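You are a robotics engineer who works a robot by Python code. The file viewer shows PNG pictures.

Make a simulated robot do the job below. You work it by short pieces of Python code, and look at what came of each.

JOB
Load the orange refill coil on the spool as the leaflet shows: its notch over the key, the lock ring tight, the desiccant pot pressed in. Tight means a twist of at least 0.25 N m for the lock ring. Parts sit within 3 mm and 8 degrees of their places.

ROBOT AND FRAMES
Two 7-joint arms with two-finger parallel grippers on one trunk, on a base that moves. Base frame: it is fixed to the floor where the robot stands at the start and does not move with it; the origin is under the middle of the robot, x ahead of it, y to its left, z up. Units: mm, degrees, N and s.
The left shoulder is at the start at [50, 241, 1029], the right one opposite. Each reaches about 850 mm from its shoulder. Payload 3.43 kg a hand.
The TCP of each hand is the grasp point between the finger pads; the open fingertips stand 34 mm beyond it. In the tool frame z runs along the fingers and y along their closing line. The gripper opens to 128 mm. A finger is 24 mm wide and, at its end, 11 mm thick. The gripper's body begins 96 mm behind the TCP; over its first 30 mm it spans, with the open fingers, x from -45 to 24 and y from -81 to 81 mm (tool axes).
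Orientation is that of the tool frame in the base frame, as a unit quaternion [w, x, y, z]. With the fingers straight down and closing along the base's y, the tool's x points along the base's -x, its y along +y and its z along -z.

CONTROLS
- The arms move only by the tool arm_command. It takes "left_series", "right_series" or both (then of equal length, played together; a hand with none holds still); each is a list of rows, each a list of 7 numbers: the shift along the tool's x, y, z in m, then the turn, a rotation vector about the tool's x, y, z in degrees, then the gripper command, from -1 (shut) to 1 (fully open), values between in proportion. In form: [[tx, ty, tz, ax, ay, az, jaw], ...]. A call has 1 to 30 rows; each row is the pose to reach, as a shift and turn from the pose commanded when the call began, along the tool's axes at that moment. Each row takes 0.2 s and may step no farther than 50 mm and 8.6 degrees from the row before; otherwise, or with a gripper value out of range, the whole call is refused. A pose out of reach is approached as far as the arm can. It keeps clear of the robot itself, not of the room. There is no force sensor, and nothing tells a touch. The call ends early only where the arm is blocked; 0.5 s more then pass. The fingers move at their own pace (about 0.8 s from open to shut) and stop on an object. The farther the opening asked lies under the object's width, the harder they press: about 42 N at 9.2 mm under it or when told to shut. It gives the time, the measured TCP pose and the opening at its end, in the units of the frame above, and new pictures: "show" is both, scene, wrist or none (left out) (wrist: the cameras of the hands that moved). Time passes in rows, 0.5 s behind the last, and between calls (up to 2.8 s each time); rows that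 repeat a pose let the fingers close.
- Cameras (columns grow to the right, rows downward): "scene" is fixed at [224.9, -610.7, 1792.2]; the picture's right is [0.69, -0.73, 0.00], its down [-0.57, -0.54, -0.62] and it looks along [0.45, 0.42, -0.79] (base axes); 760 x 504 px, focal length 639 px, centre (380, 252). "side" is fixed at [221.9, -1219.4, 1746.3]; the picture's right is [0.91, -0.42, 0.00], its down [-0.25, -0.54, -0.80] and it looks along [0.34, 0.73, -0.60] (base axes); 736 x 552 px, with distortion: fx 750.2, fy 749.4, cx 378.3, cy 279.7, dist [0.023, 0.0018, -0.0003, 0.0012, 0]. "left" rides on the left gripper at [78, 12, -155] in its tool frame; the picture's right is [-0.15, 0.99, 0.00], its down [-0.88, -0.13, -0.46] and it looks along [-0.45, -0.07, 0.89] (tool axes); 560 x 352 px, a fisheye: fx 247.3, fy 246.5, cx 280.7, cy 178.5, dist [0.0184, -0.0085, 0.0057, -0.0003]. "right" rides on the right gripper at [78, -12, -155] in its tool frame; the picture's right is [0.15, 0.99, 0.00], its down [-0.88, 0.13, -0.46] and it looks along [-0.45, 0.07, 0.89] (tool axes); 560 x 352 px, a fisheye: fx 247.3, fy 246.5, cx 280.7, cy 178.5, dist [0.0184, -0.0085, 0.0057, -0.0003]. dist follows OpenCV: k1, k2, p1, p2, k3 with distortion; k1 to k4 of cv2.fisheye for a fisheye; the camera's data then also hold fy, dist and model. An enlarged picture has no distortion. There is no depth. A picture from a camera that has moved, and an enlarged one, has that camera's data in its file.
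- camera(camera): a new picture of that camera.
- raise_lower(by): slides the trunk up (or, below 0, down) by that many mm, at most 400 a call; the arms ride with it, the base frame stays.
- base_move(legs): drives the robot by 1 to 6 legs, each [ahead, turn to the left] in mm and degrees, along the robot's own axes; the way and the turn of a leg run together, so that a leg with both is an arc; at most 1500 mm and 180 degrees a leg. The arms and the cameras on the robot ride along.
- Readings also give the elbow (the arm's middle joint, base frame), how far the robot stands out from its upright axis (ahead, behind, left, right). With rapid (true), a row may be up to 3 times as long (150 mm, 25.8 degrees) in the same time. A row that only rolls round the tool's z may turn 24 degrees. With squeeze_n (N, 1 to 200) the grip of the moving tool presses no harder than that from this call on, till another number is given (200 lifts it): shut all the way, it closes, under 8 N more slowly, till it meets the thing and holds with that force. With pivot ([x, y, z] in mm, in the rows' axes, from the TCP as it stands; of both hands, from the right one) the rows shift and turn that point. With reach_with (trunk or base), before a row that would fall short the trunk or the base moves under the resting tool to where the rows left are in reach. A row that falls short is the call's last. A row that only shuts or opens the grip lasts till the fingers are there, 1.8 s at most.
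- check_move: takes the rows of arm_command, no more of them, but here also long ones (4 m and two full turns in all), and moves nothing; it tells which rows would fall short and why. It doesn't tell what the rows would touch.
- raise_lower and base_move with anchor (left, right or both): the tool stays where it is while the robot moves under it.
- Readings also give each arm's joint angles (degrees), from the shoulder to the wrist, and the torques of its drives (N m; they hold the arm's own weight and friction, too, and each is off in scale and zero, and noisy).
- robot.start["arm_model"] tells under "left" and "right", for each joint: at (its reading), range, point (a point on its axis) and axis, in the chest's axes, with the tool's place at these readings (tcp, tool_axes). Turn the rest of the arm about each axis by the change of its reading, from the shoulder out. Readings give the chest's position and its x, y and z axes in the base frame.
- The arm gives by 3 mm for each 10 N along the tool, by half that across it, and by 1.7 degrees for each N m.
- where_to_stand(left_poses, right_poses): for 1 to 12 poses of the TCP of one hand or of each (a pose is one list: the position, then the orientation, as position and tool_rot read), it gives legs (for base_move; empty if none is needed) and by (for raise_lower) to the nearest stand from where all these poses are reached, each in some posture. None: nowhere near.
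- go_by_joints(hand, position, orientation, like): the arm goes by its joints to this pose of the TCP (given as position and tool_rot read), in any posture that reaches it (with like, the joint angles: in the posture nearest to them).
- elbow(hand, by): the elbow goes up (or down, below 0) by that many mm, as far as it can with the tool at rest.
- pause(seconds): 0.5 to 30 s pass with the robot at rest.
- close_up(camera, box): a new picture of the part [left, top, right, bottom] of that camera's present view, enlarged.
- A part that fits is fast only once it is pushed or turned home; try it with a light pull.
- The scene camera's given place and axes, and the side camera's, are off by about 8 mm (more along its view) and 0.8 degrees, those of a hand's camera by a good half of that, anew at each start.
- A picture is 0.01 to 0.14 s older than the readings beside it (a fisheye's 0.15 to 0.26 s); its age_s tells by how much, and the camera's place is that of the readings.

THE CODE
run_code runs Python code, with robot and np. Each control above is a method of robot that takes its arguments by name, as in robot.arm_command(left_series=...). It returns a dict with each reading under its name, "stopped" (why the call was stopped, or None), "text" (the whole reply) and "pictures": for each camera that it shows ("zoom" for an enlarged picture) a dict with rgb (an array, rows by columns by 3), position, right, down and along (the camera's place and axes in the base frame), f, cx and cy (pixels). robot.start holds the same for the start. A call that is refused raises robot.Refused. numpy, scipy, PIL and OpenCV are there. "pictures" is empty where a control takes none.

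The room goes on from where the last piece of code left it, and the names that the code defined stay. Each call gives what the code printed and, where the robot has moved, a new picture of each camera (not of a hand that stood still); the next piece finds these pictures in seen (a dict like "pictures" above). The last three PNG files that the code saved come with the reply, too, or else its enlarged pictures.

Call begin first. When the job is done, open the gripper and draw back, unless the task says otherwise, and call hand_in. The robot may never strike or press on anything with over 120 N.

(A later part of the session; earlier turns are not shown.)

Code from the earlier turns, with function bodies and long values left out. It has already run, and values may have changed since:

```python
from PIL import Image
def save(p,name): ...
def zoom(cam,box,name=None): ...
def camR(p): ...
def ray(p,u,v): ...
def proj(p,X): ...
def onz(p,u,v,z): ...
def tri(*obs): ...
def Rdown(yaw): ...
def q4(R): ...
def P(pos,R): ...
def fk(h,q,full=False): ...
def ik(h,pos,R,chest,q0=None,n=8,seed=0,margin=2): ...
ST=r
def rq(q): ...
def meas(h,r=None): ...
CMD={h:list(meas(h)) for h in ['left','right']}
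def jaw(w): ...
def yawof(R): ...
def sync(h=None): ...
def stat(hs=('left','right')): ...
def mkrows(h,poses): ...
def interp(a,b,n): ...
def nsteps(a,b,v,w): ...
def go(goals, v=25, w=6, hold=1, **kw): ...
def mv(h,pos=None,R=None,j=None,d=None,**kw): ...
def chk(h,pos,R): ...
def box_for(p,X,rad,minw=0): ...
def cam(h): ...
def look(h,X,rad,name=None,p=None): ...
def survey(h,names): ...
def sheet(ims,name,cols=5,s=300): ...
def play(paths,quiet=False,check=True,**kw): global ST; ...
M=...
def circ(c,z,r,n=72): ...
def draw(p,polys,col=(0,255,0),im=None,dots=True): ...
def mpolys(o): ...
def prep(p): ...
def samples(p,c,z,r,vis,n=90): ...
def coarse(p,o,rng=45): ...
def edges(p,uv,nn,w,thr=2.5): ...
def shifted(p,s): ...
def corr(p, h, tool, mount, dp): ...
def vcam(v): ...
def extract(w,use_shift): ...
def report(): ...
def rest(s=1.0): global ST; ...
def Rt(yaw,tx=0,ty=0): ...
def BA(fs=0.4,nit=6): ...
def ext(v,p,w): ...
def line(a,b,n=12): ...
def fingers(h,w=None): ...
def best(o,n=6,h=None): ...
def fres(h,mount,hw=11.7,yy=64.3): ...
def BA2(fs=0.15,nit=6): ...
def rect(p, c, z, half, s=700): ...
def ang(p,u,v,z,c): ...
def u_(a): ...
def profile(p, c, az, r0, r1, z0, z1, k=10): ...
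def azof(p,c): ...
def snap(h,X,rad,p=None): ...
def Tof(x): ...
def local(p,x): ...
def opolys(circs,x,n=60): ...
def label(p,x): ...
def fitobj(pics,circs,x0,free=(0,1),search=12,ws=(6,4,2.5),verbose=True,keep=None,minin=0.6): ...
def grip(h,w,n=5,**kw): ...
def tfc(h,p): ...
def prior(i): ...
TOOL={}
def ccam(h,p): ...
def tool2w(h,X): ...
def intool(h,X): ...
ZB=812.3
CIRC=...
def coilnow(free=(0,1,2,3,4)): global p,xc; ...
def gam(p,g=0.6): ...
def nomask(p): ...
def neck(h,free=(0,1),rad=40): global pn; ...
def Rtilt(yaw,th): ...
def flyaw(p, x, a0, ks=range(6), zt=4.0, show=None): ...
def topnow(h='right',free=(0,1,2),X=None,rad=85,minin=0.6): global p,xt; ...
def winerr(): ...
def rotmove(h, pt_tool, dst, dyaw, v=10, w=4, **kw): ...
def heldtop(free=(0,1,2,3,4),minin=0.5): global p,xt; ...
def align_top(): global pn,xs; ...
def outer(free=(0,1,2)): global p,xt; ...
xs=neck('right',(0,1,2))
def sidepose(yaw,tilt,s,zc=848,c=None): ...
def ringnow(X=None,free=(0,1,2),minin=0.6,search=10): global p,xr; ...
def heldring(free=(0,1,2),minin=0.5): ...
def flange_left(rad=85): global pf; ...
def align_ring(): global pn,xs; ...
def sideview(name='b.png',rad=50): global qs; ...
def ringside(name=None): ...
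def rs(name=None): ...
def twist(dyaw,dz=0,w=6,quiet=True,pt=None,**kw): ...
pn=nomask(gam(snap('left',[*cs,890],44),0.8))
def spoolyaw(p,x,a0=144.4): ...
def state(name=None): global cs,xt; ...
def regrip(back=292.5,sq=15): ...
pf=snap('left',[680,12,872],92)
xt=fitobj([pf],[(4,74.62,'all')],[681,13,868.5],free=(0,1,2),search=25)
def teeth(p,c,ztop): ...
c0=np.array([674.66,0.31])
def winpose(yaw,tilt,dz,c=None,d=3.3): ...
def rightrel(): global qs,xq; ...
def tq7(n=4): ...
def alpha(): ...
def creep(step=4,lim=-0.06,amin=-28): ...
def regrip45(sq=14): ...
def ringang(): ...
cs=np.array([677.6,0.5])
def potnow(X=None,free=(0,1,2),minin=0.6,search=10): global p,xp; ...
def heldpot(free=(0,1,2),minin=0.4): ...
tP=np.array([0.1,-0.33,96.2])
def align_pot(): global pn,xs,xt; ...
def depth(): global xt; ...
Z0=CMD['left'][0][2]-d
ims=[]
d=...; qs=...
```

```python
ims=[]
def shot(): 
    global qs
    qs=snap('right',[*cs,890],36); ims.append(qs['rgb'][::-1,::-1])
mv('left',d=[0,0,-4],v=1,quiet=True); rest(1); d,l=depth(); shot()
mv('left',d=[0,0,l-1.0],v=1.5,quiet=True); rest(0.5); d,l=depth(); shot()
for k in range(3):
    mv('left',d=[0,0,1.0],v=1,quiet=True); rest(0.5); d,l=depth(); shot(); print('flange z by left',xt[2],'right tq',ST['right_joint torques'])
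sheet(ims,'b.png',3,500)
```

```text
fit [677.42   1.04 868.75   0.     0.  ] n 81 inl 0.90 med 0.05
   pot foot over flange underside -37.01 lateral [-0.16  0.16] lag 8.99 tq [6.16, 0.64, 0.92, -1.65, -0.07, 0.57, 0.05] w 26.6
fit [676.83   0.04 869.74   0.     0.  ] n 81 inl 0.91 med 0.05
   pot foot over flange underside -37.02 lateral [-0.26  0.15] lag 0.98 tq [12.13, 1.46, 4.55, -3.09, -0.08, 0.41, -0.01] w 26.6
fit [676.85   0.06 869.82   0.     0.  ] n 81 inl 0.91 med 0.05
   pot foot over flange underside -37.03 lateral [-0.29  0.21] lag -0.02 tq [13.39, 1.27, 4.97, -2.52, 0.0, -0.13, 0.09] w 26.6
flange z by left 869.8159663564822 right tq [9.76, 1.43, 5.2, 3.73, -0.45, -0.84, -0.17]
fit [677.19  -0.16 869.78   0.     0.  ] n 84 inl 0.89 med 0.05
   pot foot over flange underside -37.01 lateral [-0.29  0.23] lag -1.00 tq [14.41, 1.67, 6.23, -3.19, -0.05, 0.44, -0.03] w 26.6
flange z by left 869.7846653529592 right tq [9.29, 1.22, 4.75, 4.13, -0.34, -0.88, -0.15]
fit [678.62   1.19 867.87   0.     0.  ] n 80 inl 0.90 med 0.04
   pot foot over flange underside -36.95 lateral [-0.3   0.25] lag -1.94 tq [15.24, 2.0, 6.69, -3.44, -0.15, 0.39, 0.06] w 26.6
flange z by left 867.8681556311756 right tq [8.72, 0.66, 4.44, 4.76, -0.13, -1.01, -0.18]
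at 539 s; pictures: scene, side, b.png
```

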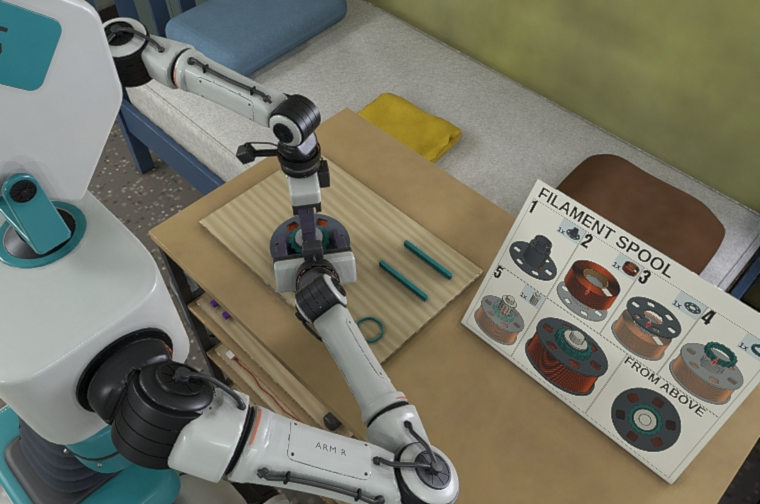

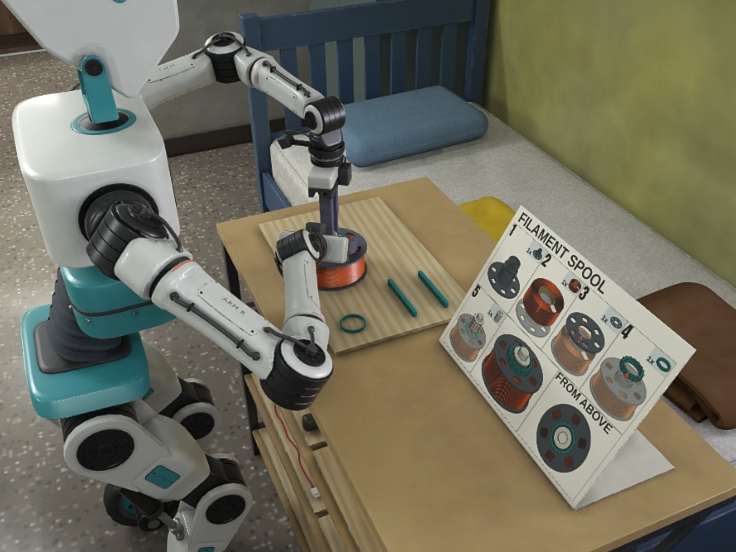

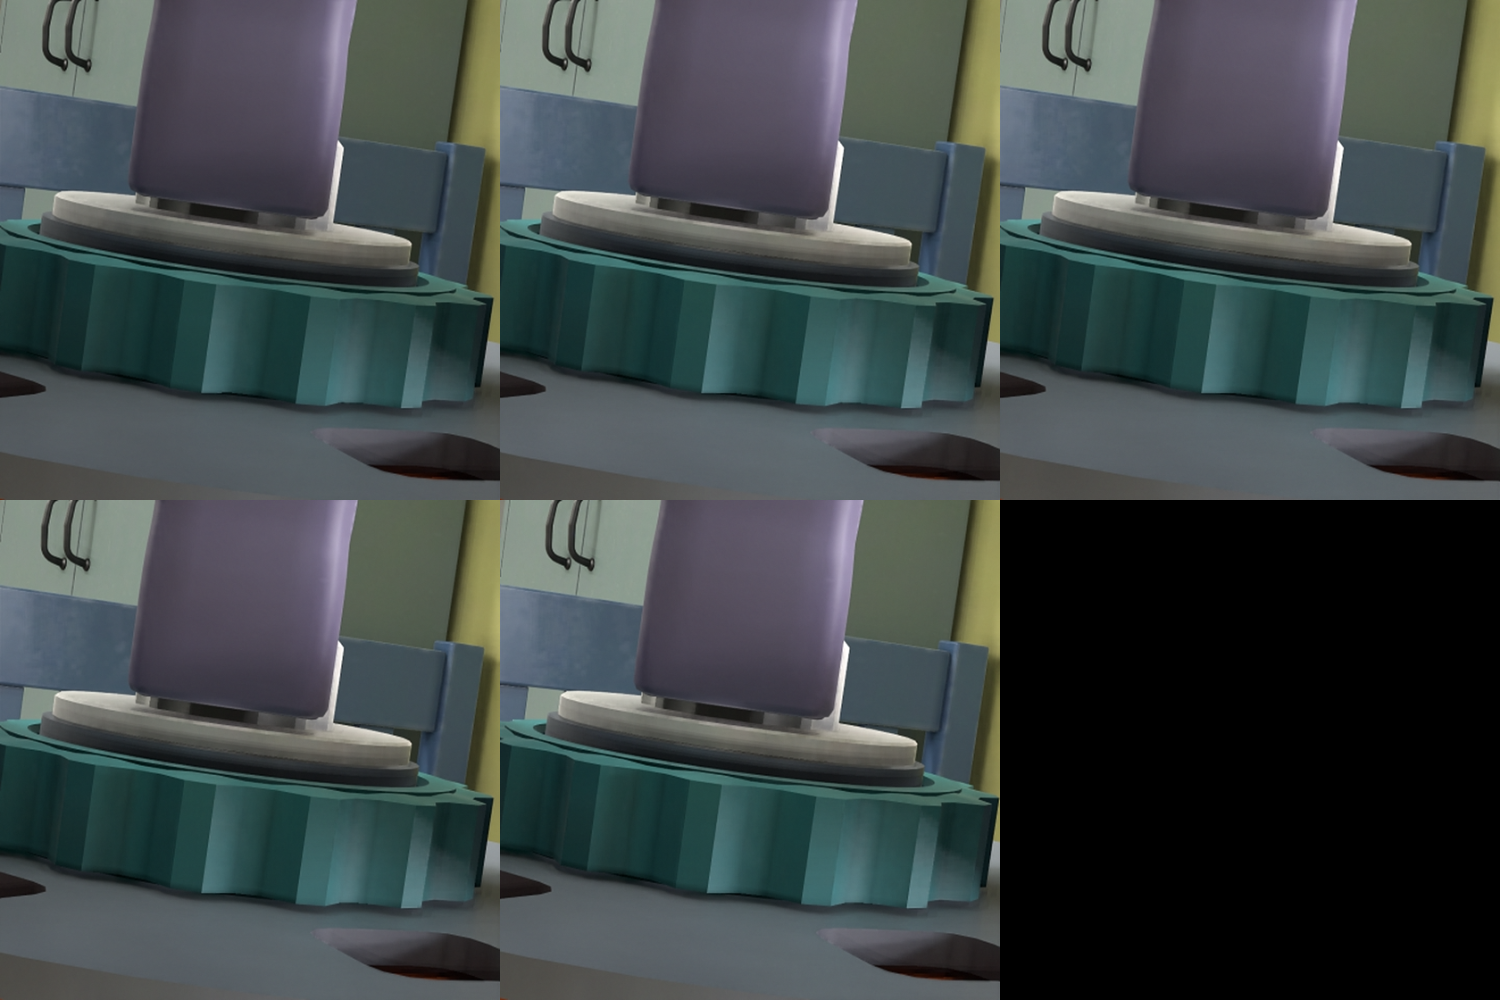

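```python
mv('left',d=[0,0,-5],v=1,quiet=True); mv('left',d=[0,0,2.8],v=1,quiet=True); rest(0.5); depth()
grip('left',50,5,quiet=True); mv('left',d=[0,0,20],v=4,quiet=True); mv('left',d=[0,20,70],v=12,j=1.0)
grip('right',95,5); rest(0.5)
mv('right',d=[0,0,8],v=2,quiet=True); mv('right',d=[0,0,27],v=6,quiet=True); mv('right',d=-70*u_(58)+[0,0,0],v=7,w=2); rest()
xt=flange_left(); print('teeth',teeth(pf,xt,xt[2]+17.7),'windows',spoolyaw(pf,xt),flyaw(pf,xt,144.4)); save(pf,'a.png')
qs=snap('right',[*cs,855],90); Image.fromarray(qs['rgb'][::-1,::-1]).save('b.png')
```

```text
fit [678.5    1.15 867.95   0.     0.  ] n 81 inl 0.90 med 0.05
   pot foot over flange underside -36.99 lateral [-0.26  0.23] lag 0.22 tq [12.99, 1.82, 5.37, -2.62, 0.14, 0.14, 0.05] w 26.6
left [ 677.9   21.6 1018.8] yaw -35.1 z [ 0. -0. -1.] err [-0.77  0.89  0.81] [-0.03 -0.11 -0.06] w 127.9 q [110  15 -95  86 109 -91  36] tq [12.92, 1.4, 4.69, -3.62, 0.29, -0.04, 0.05]
right [663.9 -16.5 894.9] yaw 54.6 z [ 0.5   0.71 -0.5 ] err [-0.96  0.87 -0.59] [ 0.3  -0.07 -0.24] w 94.7 q [  50   50  -73  128 -146   38 -148] tq [9.34, 1.65, 5.19, 3.57, -0.37, -0.71, 0.0]
right [627.6 -76.5 930.9] yaw 54.6 z [ 0.5   0.71 -0.5 ] err [-0.16  0.24  0.41] [ 0.3  -0.07 -0.24] w 94.7 q [  52   67  -72  139 -137   33 -151] tq [6.89, 3.15, 4.43, 3.09, -0.37, -0.77, -0.04]
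fit [677.21  -0.46 869.72   0.     0.  ] n 118 inl 0.96 med 0.07
windows [(0, 144.27, 21.8), (1, 144.39, 21.8), (2, 144.39, 21.8), (3, 144.36, 21.8), (4, 144.35, 21.8), (5, 144.31, 21.8)]
teeth 9.615927658570678 windows [144.7, 144.6, 144.5, 144.2, 144.2, 144.0] 144.345
at 555 s; pictures: scene, right, left, side, a.png, b.png
```

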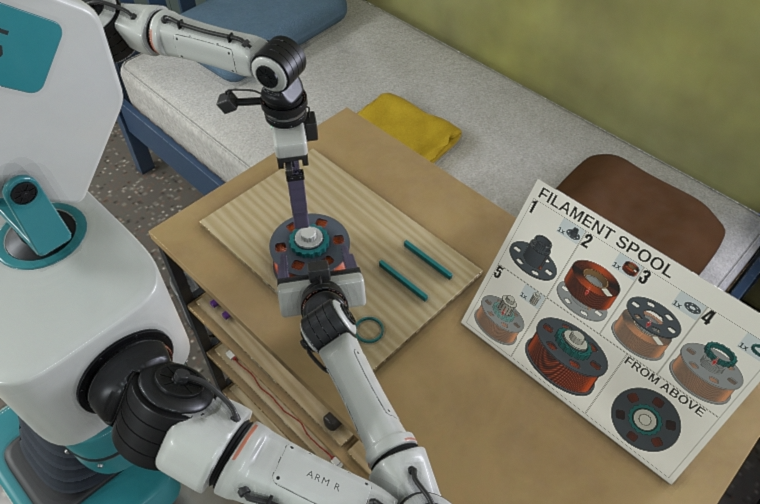

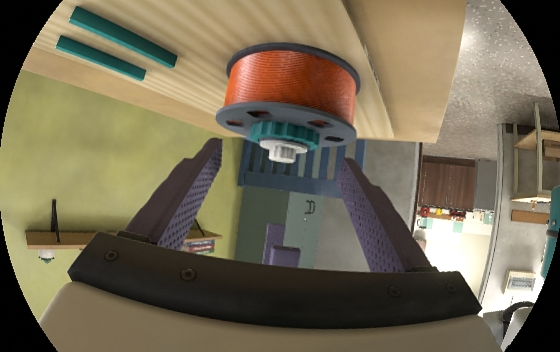

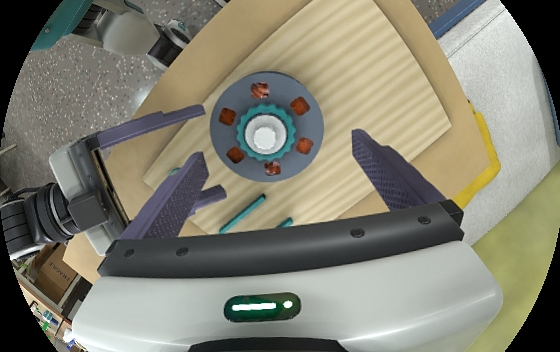

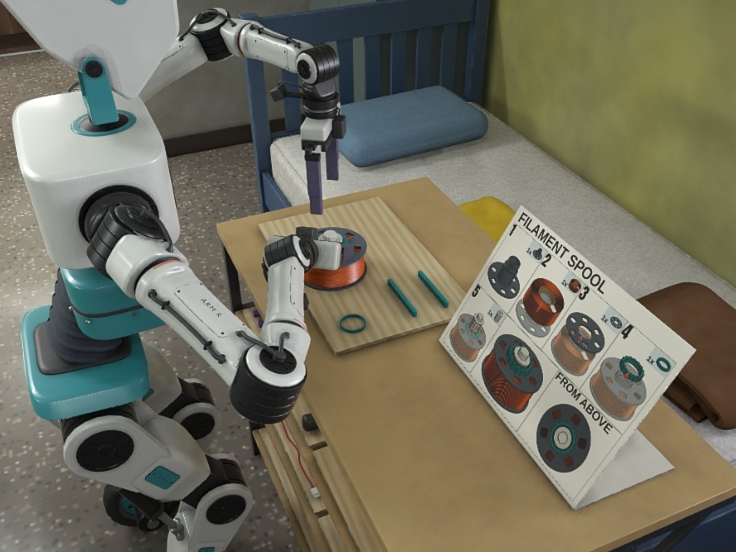

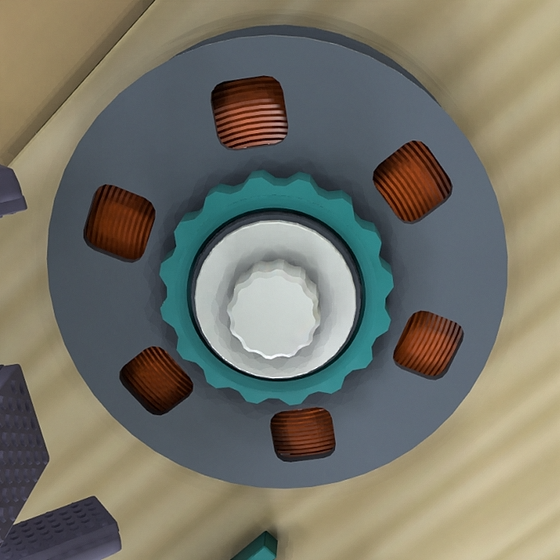

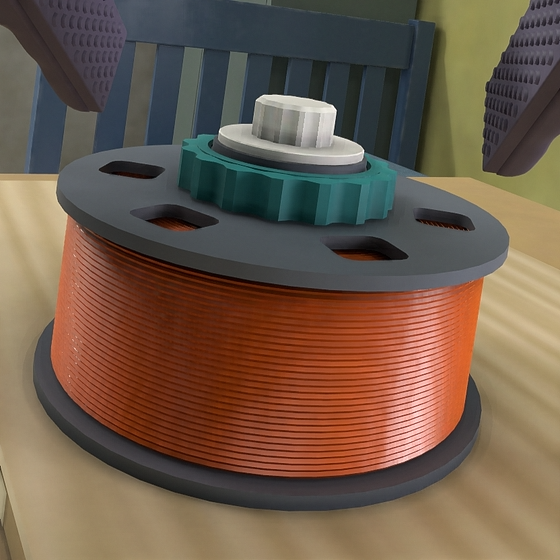

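```python
mv('left',[620,260,1090],0,j=1.0,v=20)
mv('right',[625,-125,975],Rtilt(55,-55),j=1.0,v=10,w=3)
mv('right',[620,-250,1080],Rdown(0),v=15,w=4); rest(2)
q=ccam('scene',zoom('scene',[215,170,480,385],'a.png'))
xq=fitobj([q],CIRC['thin'] if 'thin' in CIRC else [(6,25.84,'far'),(0,25.84,'near'),(6,22.37,'near'),(0,22.37,'far')],[*M['thin']['c'],ZB],minin=0); print('thin ring',xq[:2],M['thin']['c'])
zoom('scene',[250,195,376,300],'b.png'); zoom('side',[265,200,400,300],'c.png'); stat()
```

```text
left [ 620.7  263.1 1089.8] yaw 0.1 z [-0.  0. -1.] err [ 0.7  3.1 -0.2] [0.11 0.11 0.11] w 127.9 q [ 123   56  -96  107  115 -105   54] tq [8.38, -2.29, 4.44, -3.39, 0.12, 0.04, -0.03]
right [ 624.8 -125.4  975.1] yaw 54.8 z [ 0.47  0.67 -0.57] err [-0.2 -0.4  0.1] [-0.02 -0.16 -0.15] w 127.5 q [  64   77  -70  140 -108   37 -168] tq [6.7, 2.04, 4.59, 1.05, -0.23, -0.72, 0.01]
right [ 620.2 -248.8 1080.1] yaw 0.1 z [-0. -0. -1.] err [0.2 1.2 0.1] [0.   0.11 0.11] w 127.5 q [ 106   53  -76  108  -71  112 -120] tq [10.22, -1.26, 4.94, -0.85, -0.13, 0.04, -0.06]
fit [ 646.   -183.37  812.3     0.      0.  ] n 207 inl 0.86 med 0.10
thin ring [ 646.   -183.37] [np.float64(646.0166781895743), np.float64(-183.65463661308445)]
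left [ 620.2  262.3 1090.5] yaw 0.1 z [-0.  0. -1.] err [0.2 2.3 0.5] [0.11 0.11 0.11] w 127.9 q [ 123   55  -96  107  115 -105   54] tq [8.88, -2.18, 4.69, -3.74, 0.19, -0.01, 0.06]
right [ 620.2 -248.8 1079.9] yaw 0.1 z [-0. -0. -1.] err [ 0.2  1.2 -0.1] [0.   0.11 0.11] w 127.5 q [ 106   53  -76  108  -71  112 -120] tq [10.74, -1.86, 5.07, -1.27, -0.04, 0.13, -0.02]
at 566 s; pictures: scene, right, left, side, a.png, b.png, c.png
```

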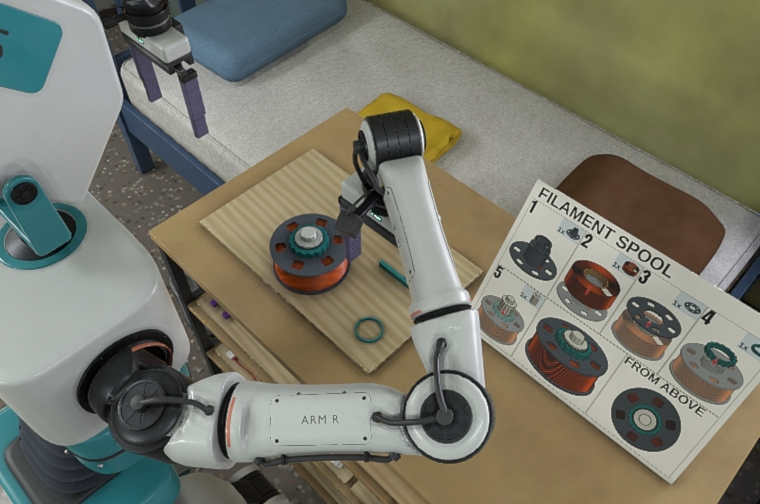

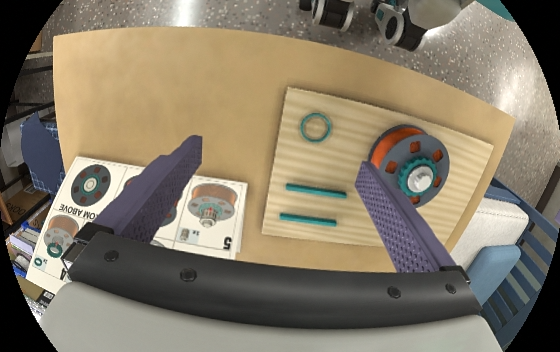

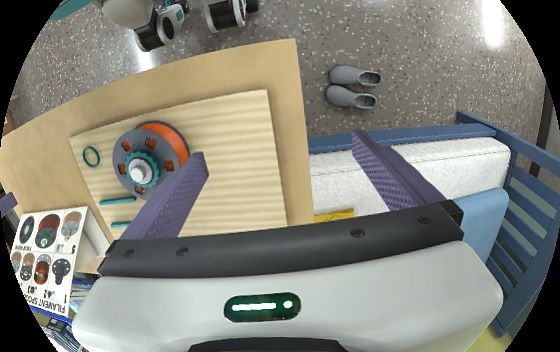

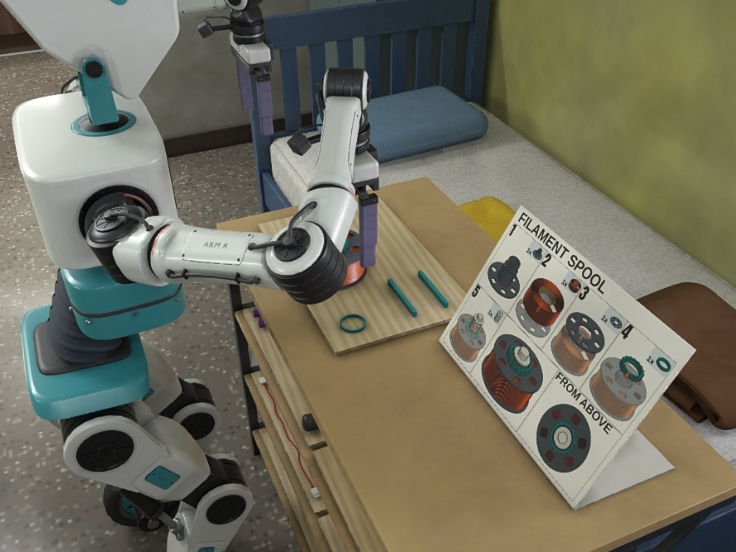

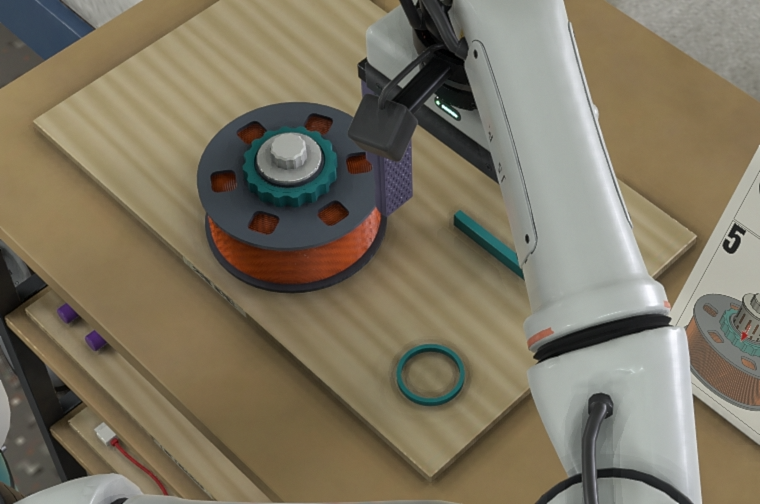

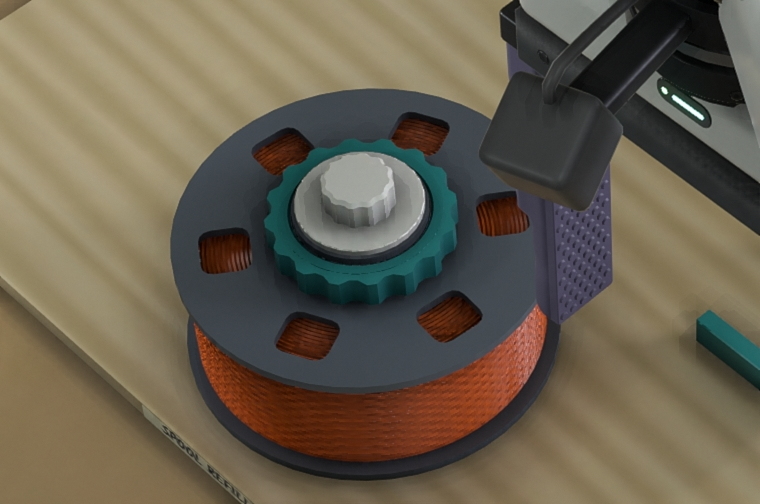

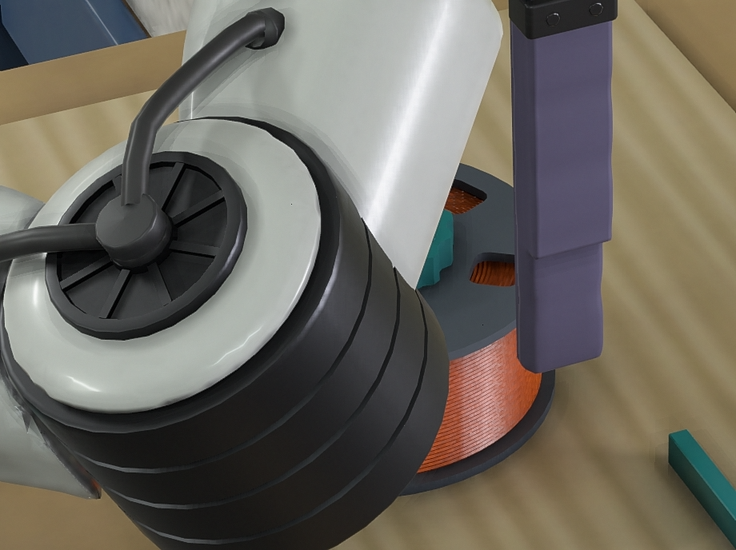

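```python
q=ccam('scene',zoom('scene',[245,180,385,305])); xq=fitobj([q],[(0,74.67,'near')],[*cs,ZB],minin=0); xq2=fitobj([q],[(4,74.62,'all')],[*cs,868.7],free=(0,1,2),minin=0)
print(xq[:2]-c0,xq2[:2]-c0)
Image.fromarray(draw(q,opolys([(0,74.67,'')],xq)+opolys([(4,74.62,'')],xq2))).save('a.png')
```

```text
fit [677.3    1.56 812.3    0.     0.  ] n 54 inl 0.98 med 0.04
fit [669.19 -10.52 884.43   0.     0.  ] n 94 inl 0.45 med 0.27
[2.64 1.25] [ -5.47 -10.83]
at 566 s; pictures: a.png
```

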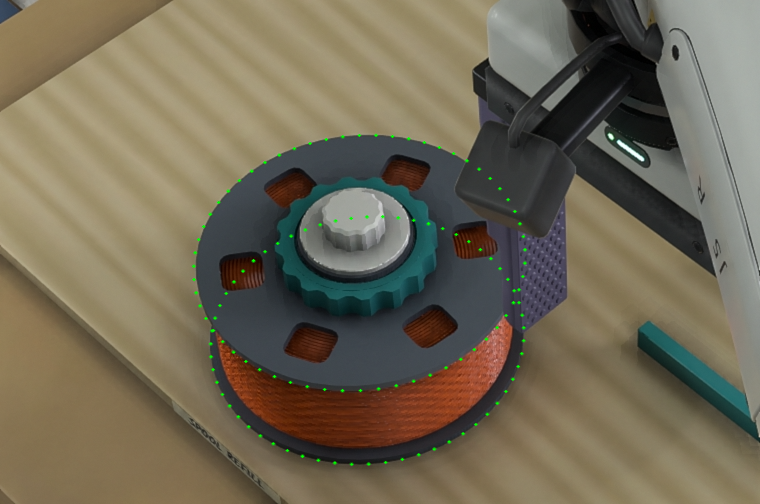

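```python
mv('right',[600,-310,1085],0,v=15,quiet=True)
cs=np.array([677.3,1.0])
mv('left',[cs[0]+0.7,cs[1]-0.5,1000],-69.15,j=jaw(90),v=20,quiet=True); mv('left',d=[0,0,-55],v=10,quiet=True); rest()
xt=flange_left(); t=intool('left',xt); print(t,teeth(pf,xt,xt[2]+17.7),yawof(TOOL['left'][1]))
mv('left',d=CMD['left'][1].apply([t[0],t[1],t[2]-42.2]),v=5,quiet=True); rest()
xt=flange_left(); t=intool('left',xt); print(t); assert abs(t[:2]).max()<1.5
grip('left',0,7,squeeze_n=10,quiet=True); rest(0.5); print('tq7',tq7(3),ST['left_grip_width'])
def foot():
    q=ccam('scene',zoom('scene',[245,180,385,305])); x=fitobj([q],[(0,74.67,'near')],[*cs,ZB],minin=0.5); save(q,'b.png'); return x[:2]-[674.71,0.44]
e=foot(); print(e)
mv('left',d=np.r_[-e*1.15,0],v=1,quiet=True); rest(); cs=cs-e; e=foot(); print(e,'tq7',tq7(3))
```

```text
fit [677.89   0.56 868.47   0.     0.  ] n 104 inl 0.90 med 0.05
[-0.22  0.38 76.88] 9.222201113776482 -69.06120655272096
fit [677.71   0.69 869.86   0.     0.  ] n 102 inl 0.91 med 0.06
[ 0.23 -0.02 41.22]
tq7 0.06666666666666667 73.1
fit [677.35   1.59 812.3    0.     0.  ] n 55 inl 0.98 med 0.04
[2.64 1.15]
fit [675.52   0.83 812.3    0.     0.  ] n 55 inl 0.96 med 0.05
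[0.81 0.39] tq7 0.043333333333333335
at 586 s; pictures: scene, right, left, side, b.png
```

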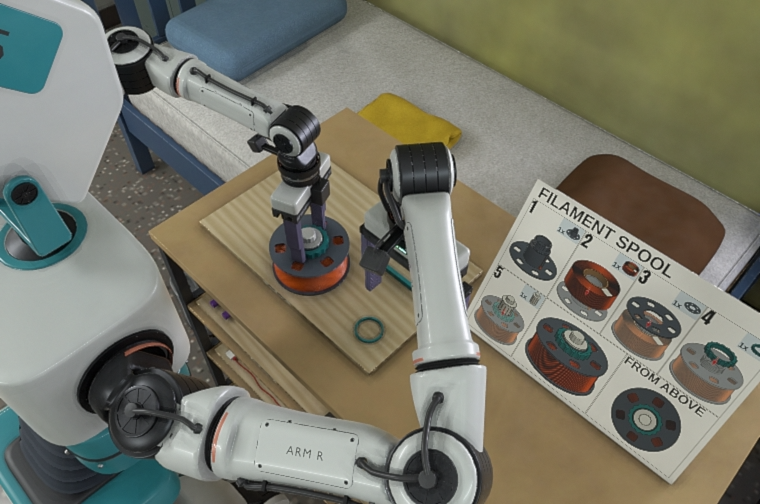

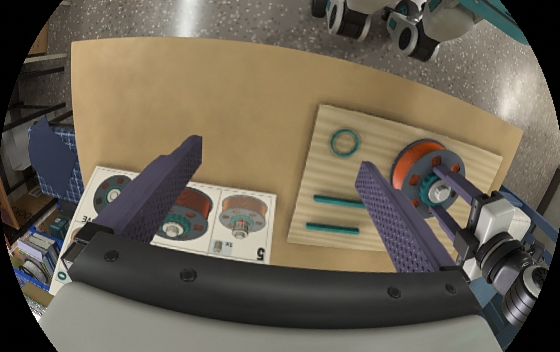

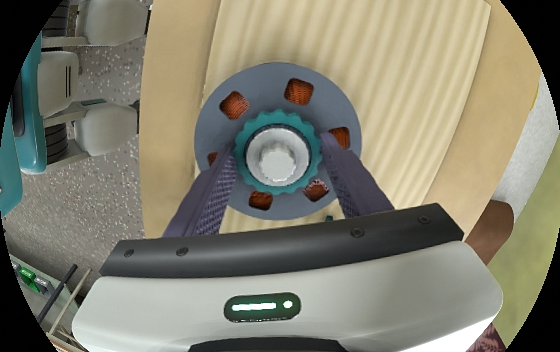

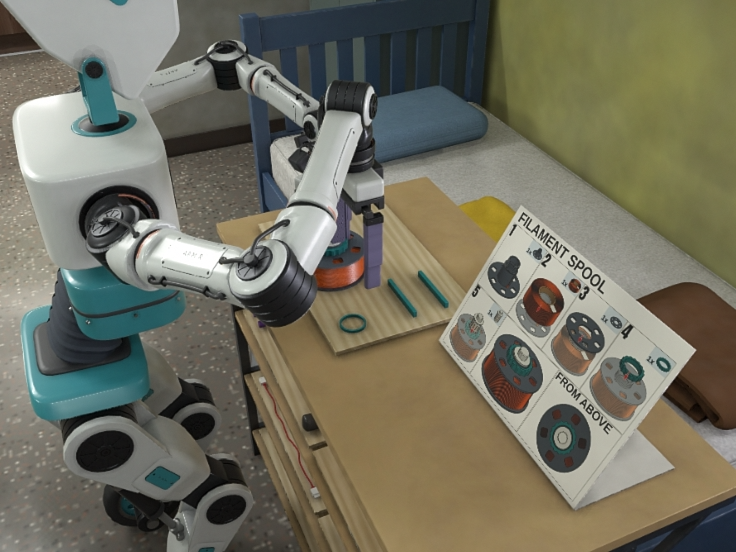

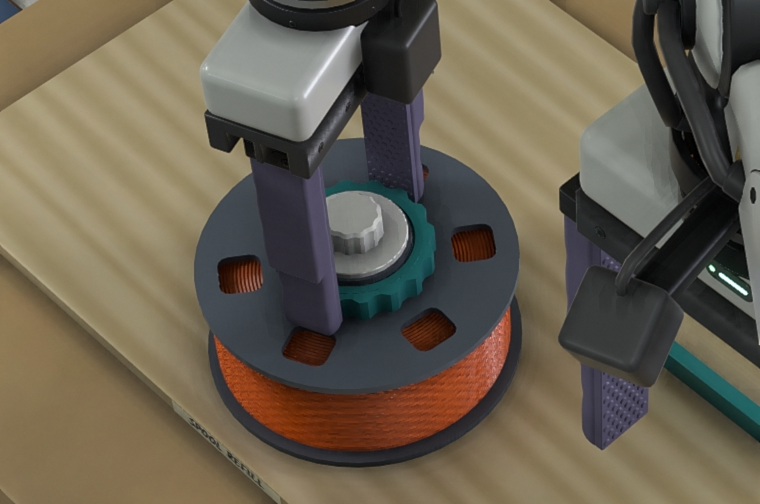

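```python
grip('left',90,5,quiet=True); mv('left',d=[0,0,35],v=6,quiet=True); rest()
xt=flange_left(); print('teeth',teeth(pf,xt,xt[2]+17.7),'windows',flyaw(pf,xt,144.4,ks=(0,1,2,4,5)),spoolyaw(pf,xt)); save(pf,'a.png')
p=snap('left',[*cs,890],45); xl=fitobj([p],[(60.4,24.78,'all')],[xt[0],xt[1],xt[2]-37],free=(0,1,2),search=5,minin=0.3); print('pot-flange',xl[:3]-xt[:3])
mv('left',d=[0,0,50],v=12,quiet=True); mv('left',[620,260,1090],0,j=1.0,v=20); rest(2)
print(foot()); stat()
```

```text
fit [674.47   0.14 869.59   0.     0.  ] n 105 inl 0.91 med 0.04
windows [(0, 144.24, 21.8), (1, 144.22, 21.8), (2, 144.17, 21.8), (5, 144.31, 21.6)]
teeth 9.087292900293761 windows 144.235 [144.4, 144.2, 144.1, 144.0, 143.2]
fit [673.99   1.03 833.53   0.     0.  ] n 120 inl 0.92 med 0.12
pot-flange [ -0.48   0.88 -36.06]
left [ 618.7  257.8 1089.5] yaw -0.1 z [-0. -0. -1.] err [-1.3 -2.2 -0.5] [-0.11  0.11 -0.11] w 128.1 q [ 123   55  -96  108  115 -104   54] tq [8.98, -2.45, 4.18, -4.28, 0.17, -0.11, 0.05]
fit [675.43   0.75 812.3    0.     0.  ] n 55 inl 0.98 med 0.06
[0.72 0.31]
left [ 618.7  257.8 1089.4] yaw -0.2 z [-0.  0. -1.] err [-1.3 -2.2 -0.6] [-0.    0.11 -0.23] w 128.1 q [ 123   55  -96  108  115 -104   54] tq [9.11, -2.04, 4.42, -3.77, 0.27, -0.02, 0.03]
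right [ 601.4 -308.1 1083.9] yaw 0.1 z [-0. -0. -1.] err [ 1.4  1.9 -1.1] [0.   0.11 0.11] w 127.5 q [ 116   64  -86  110  -69  111 -130] tq [8.97, -3.59, 4.75, -1.4, -0.02, 0.11, -0.01]
at 597 s; pictures: scene, left, side, a.png, b.png
```

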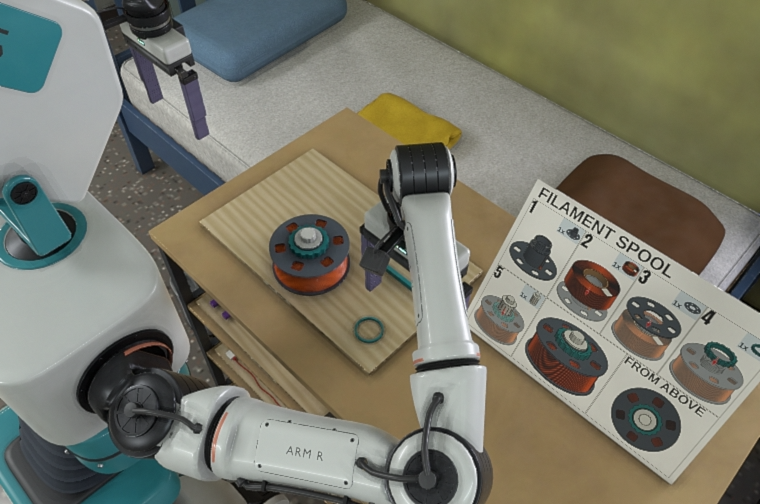

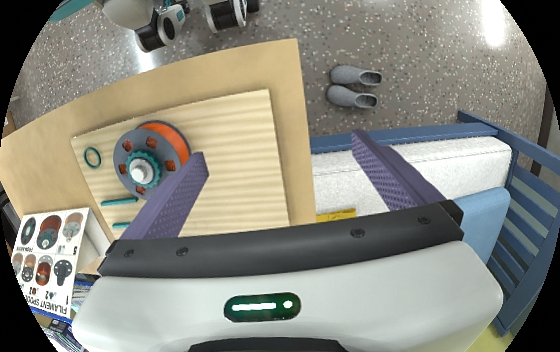

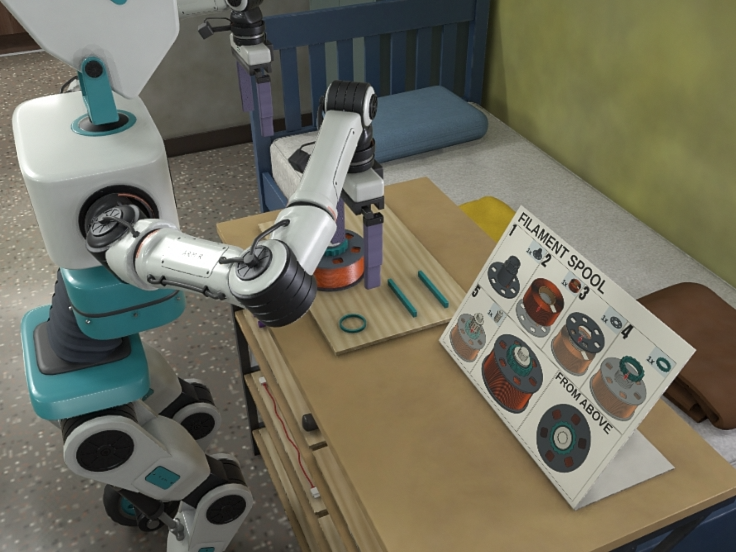

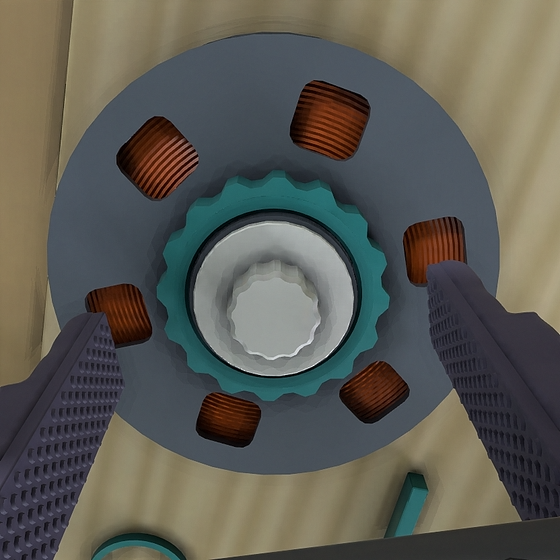

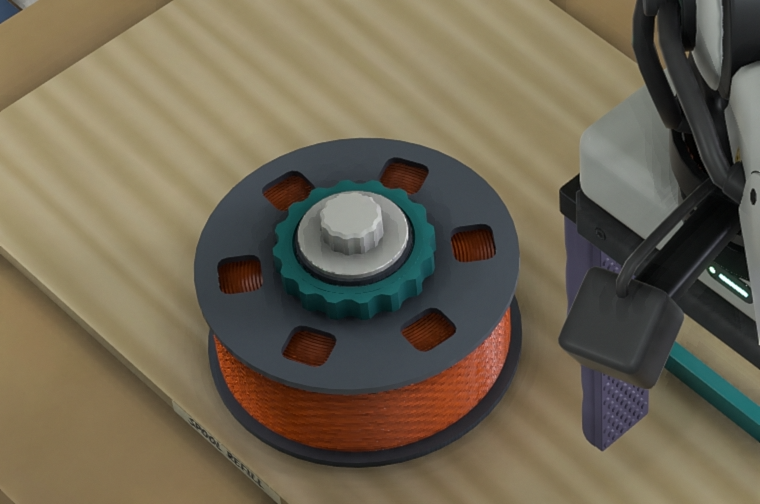

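Request:
hand_in()

```text
Handed in.
```

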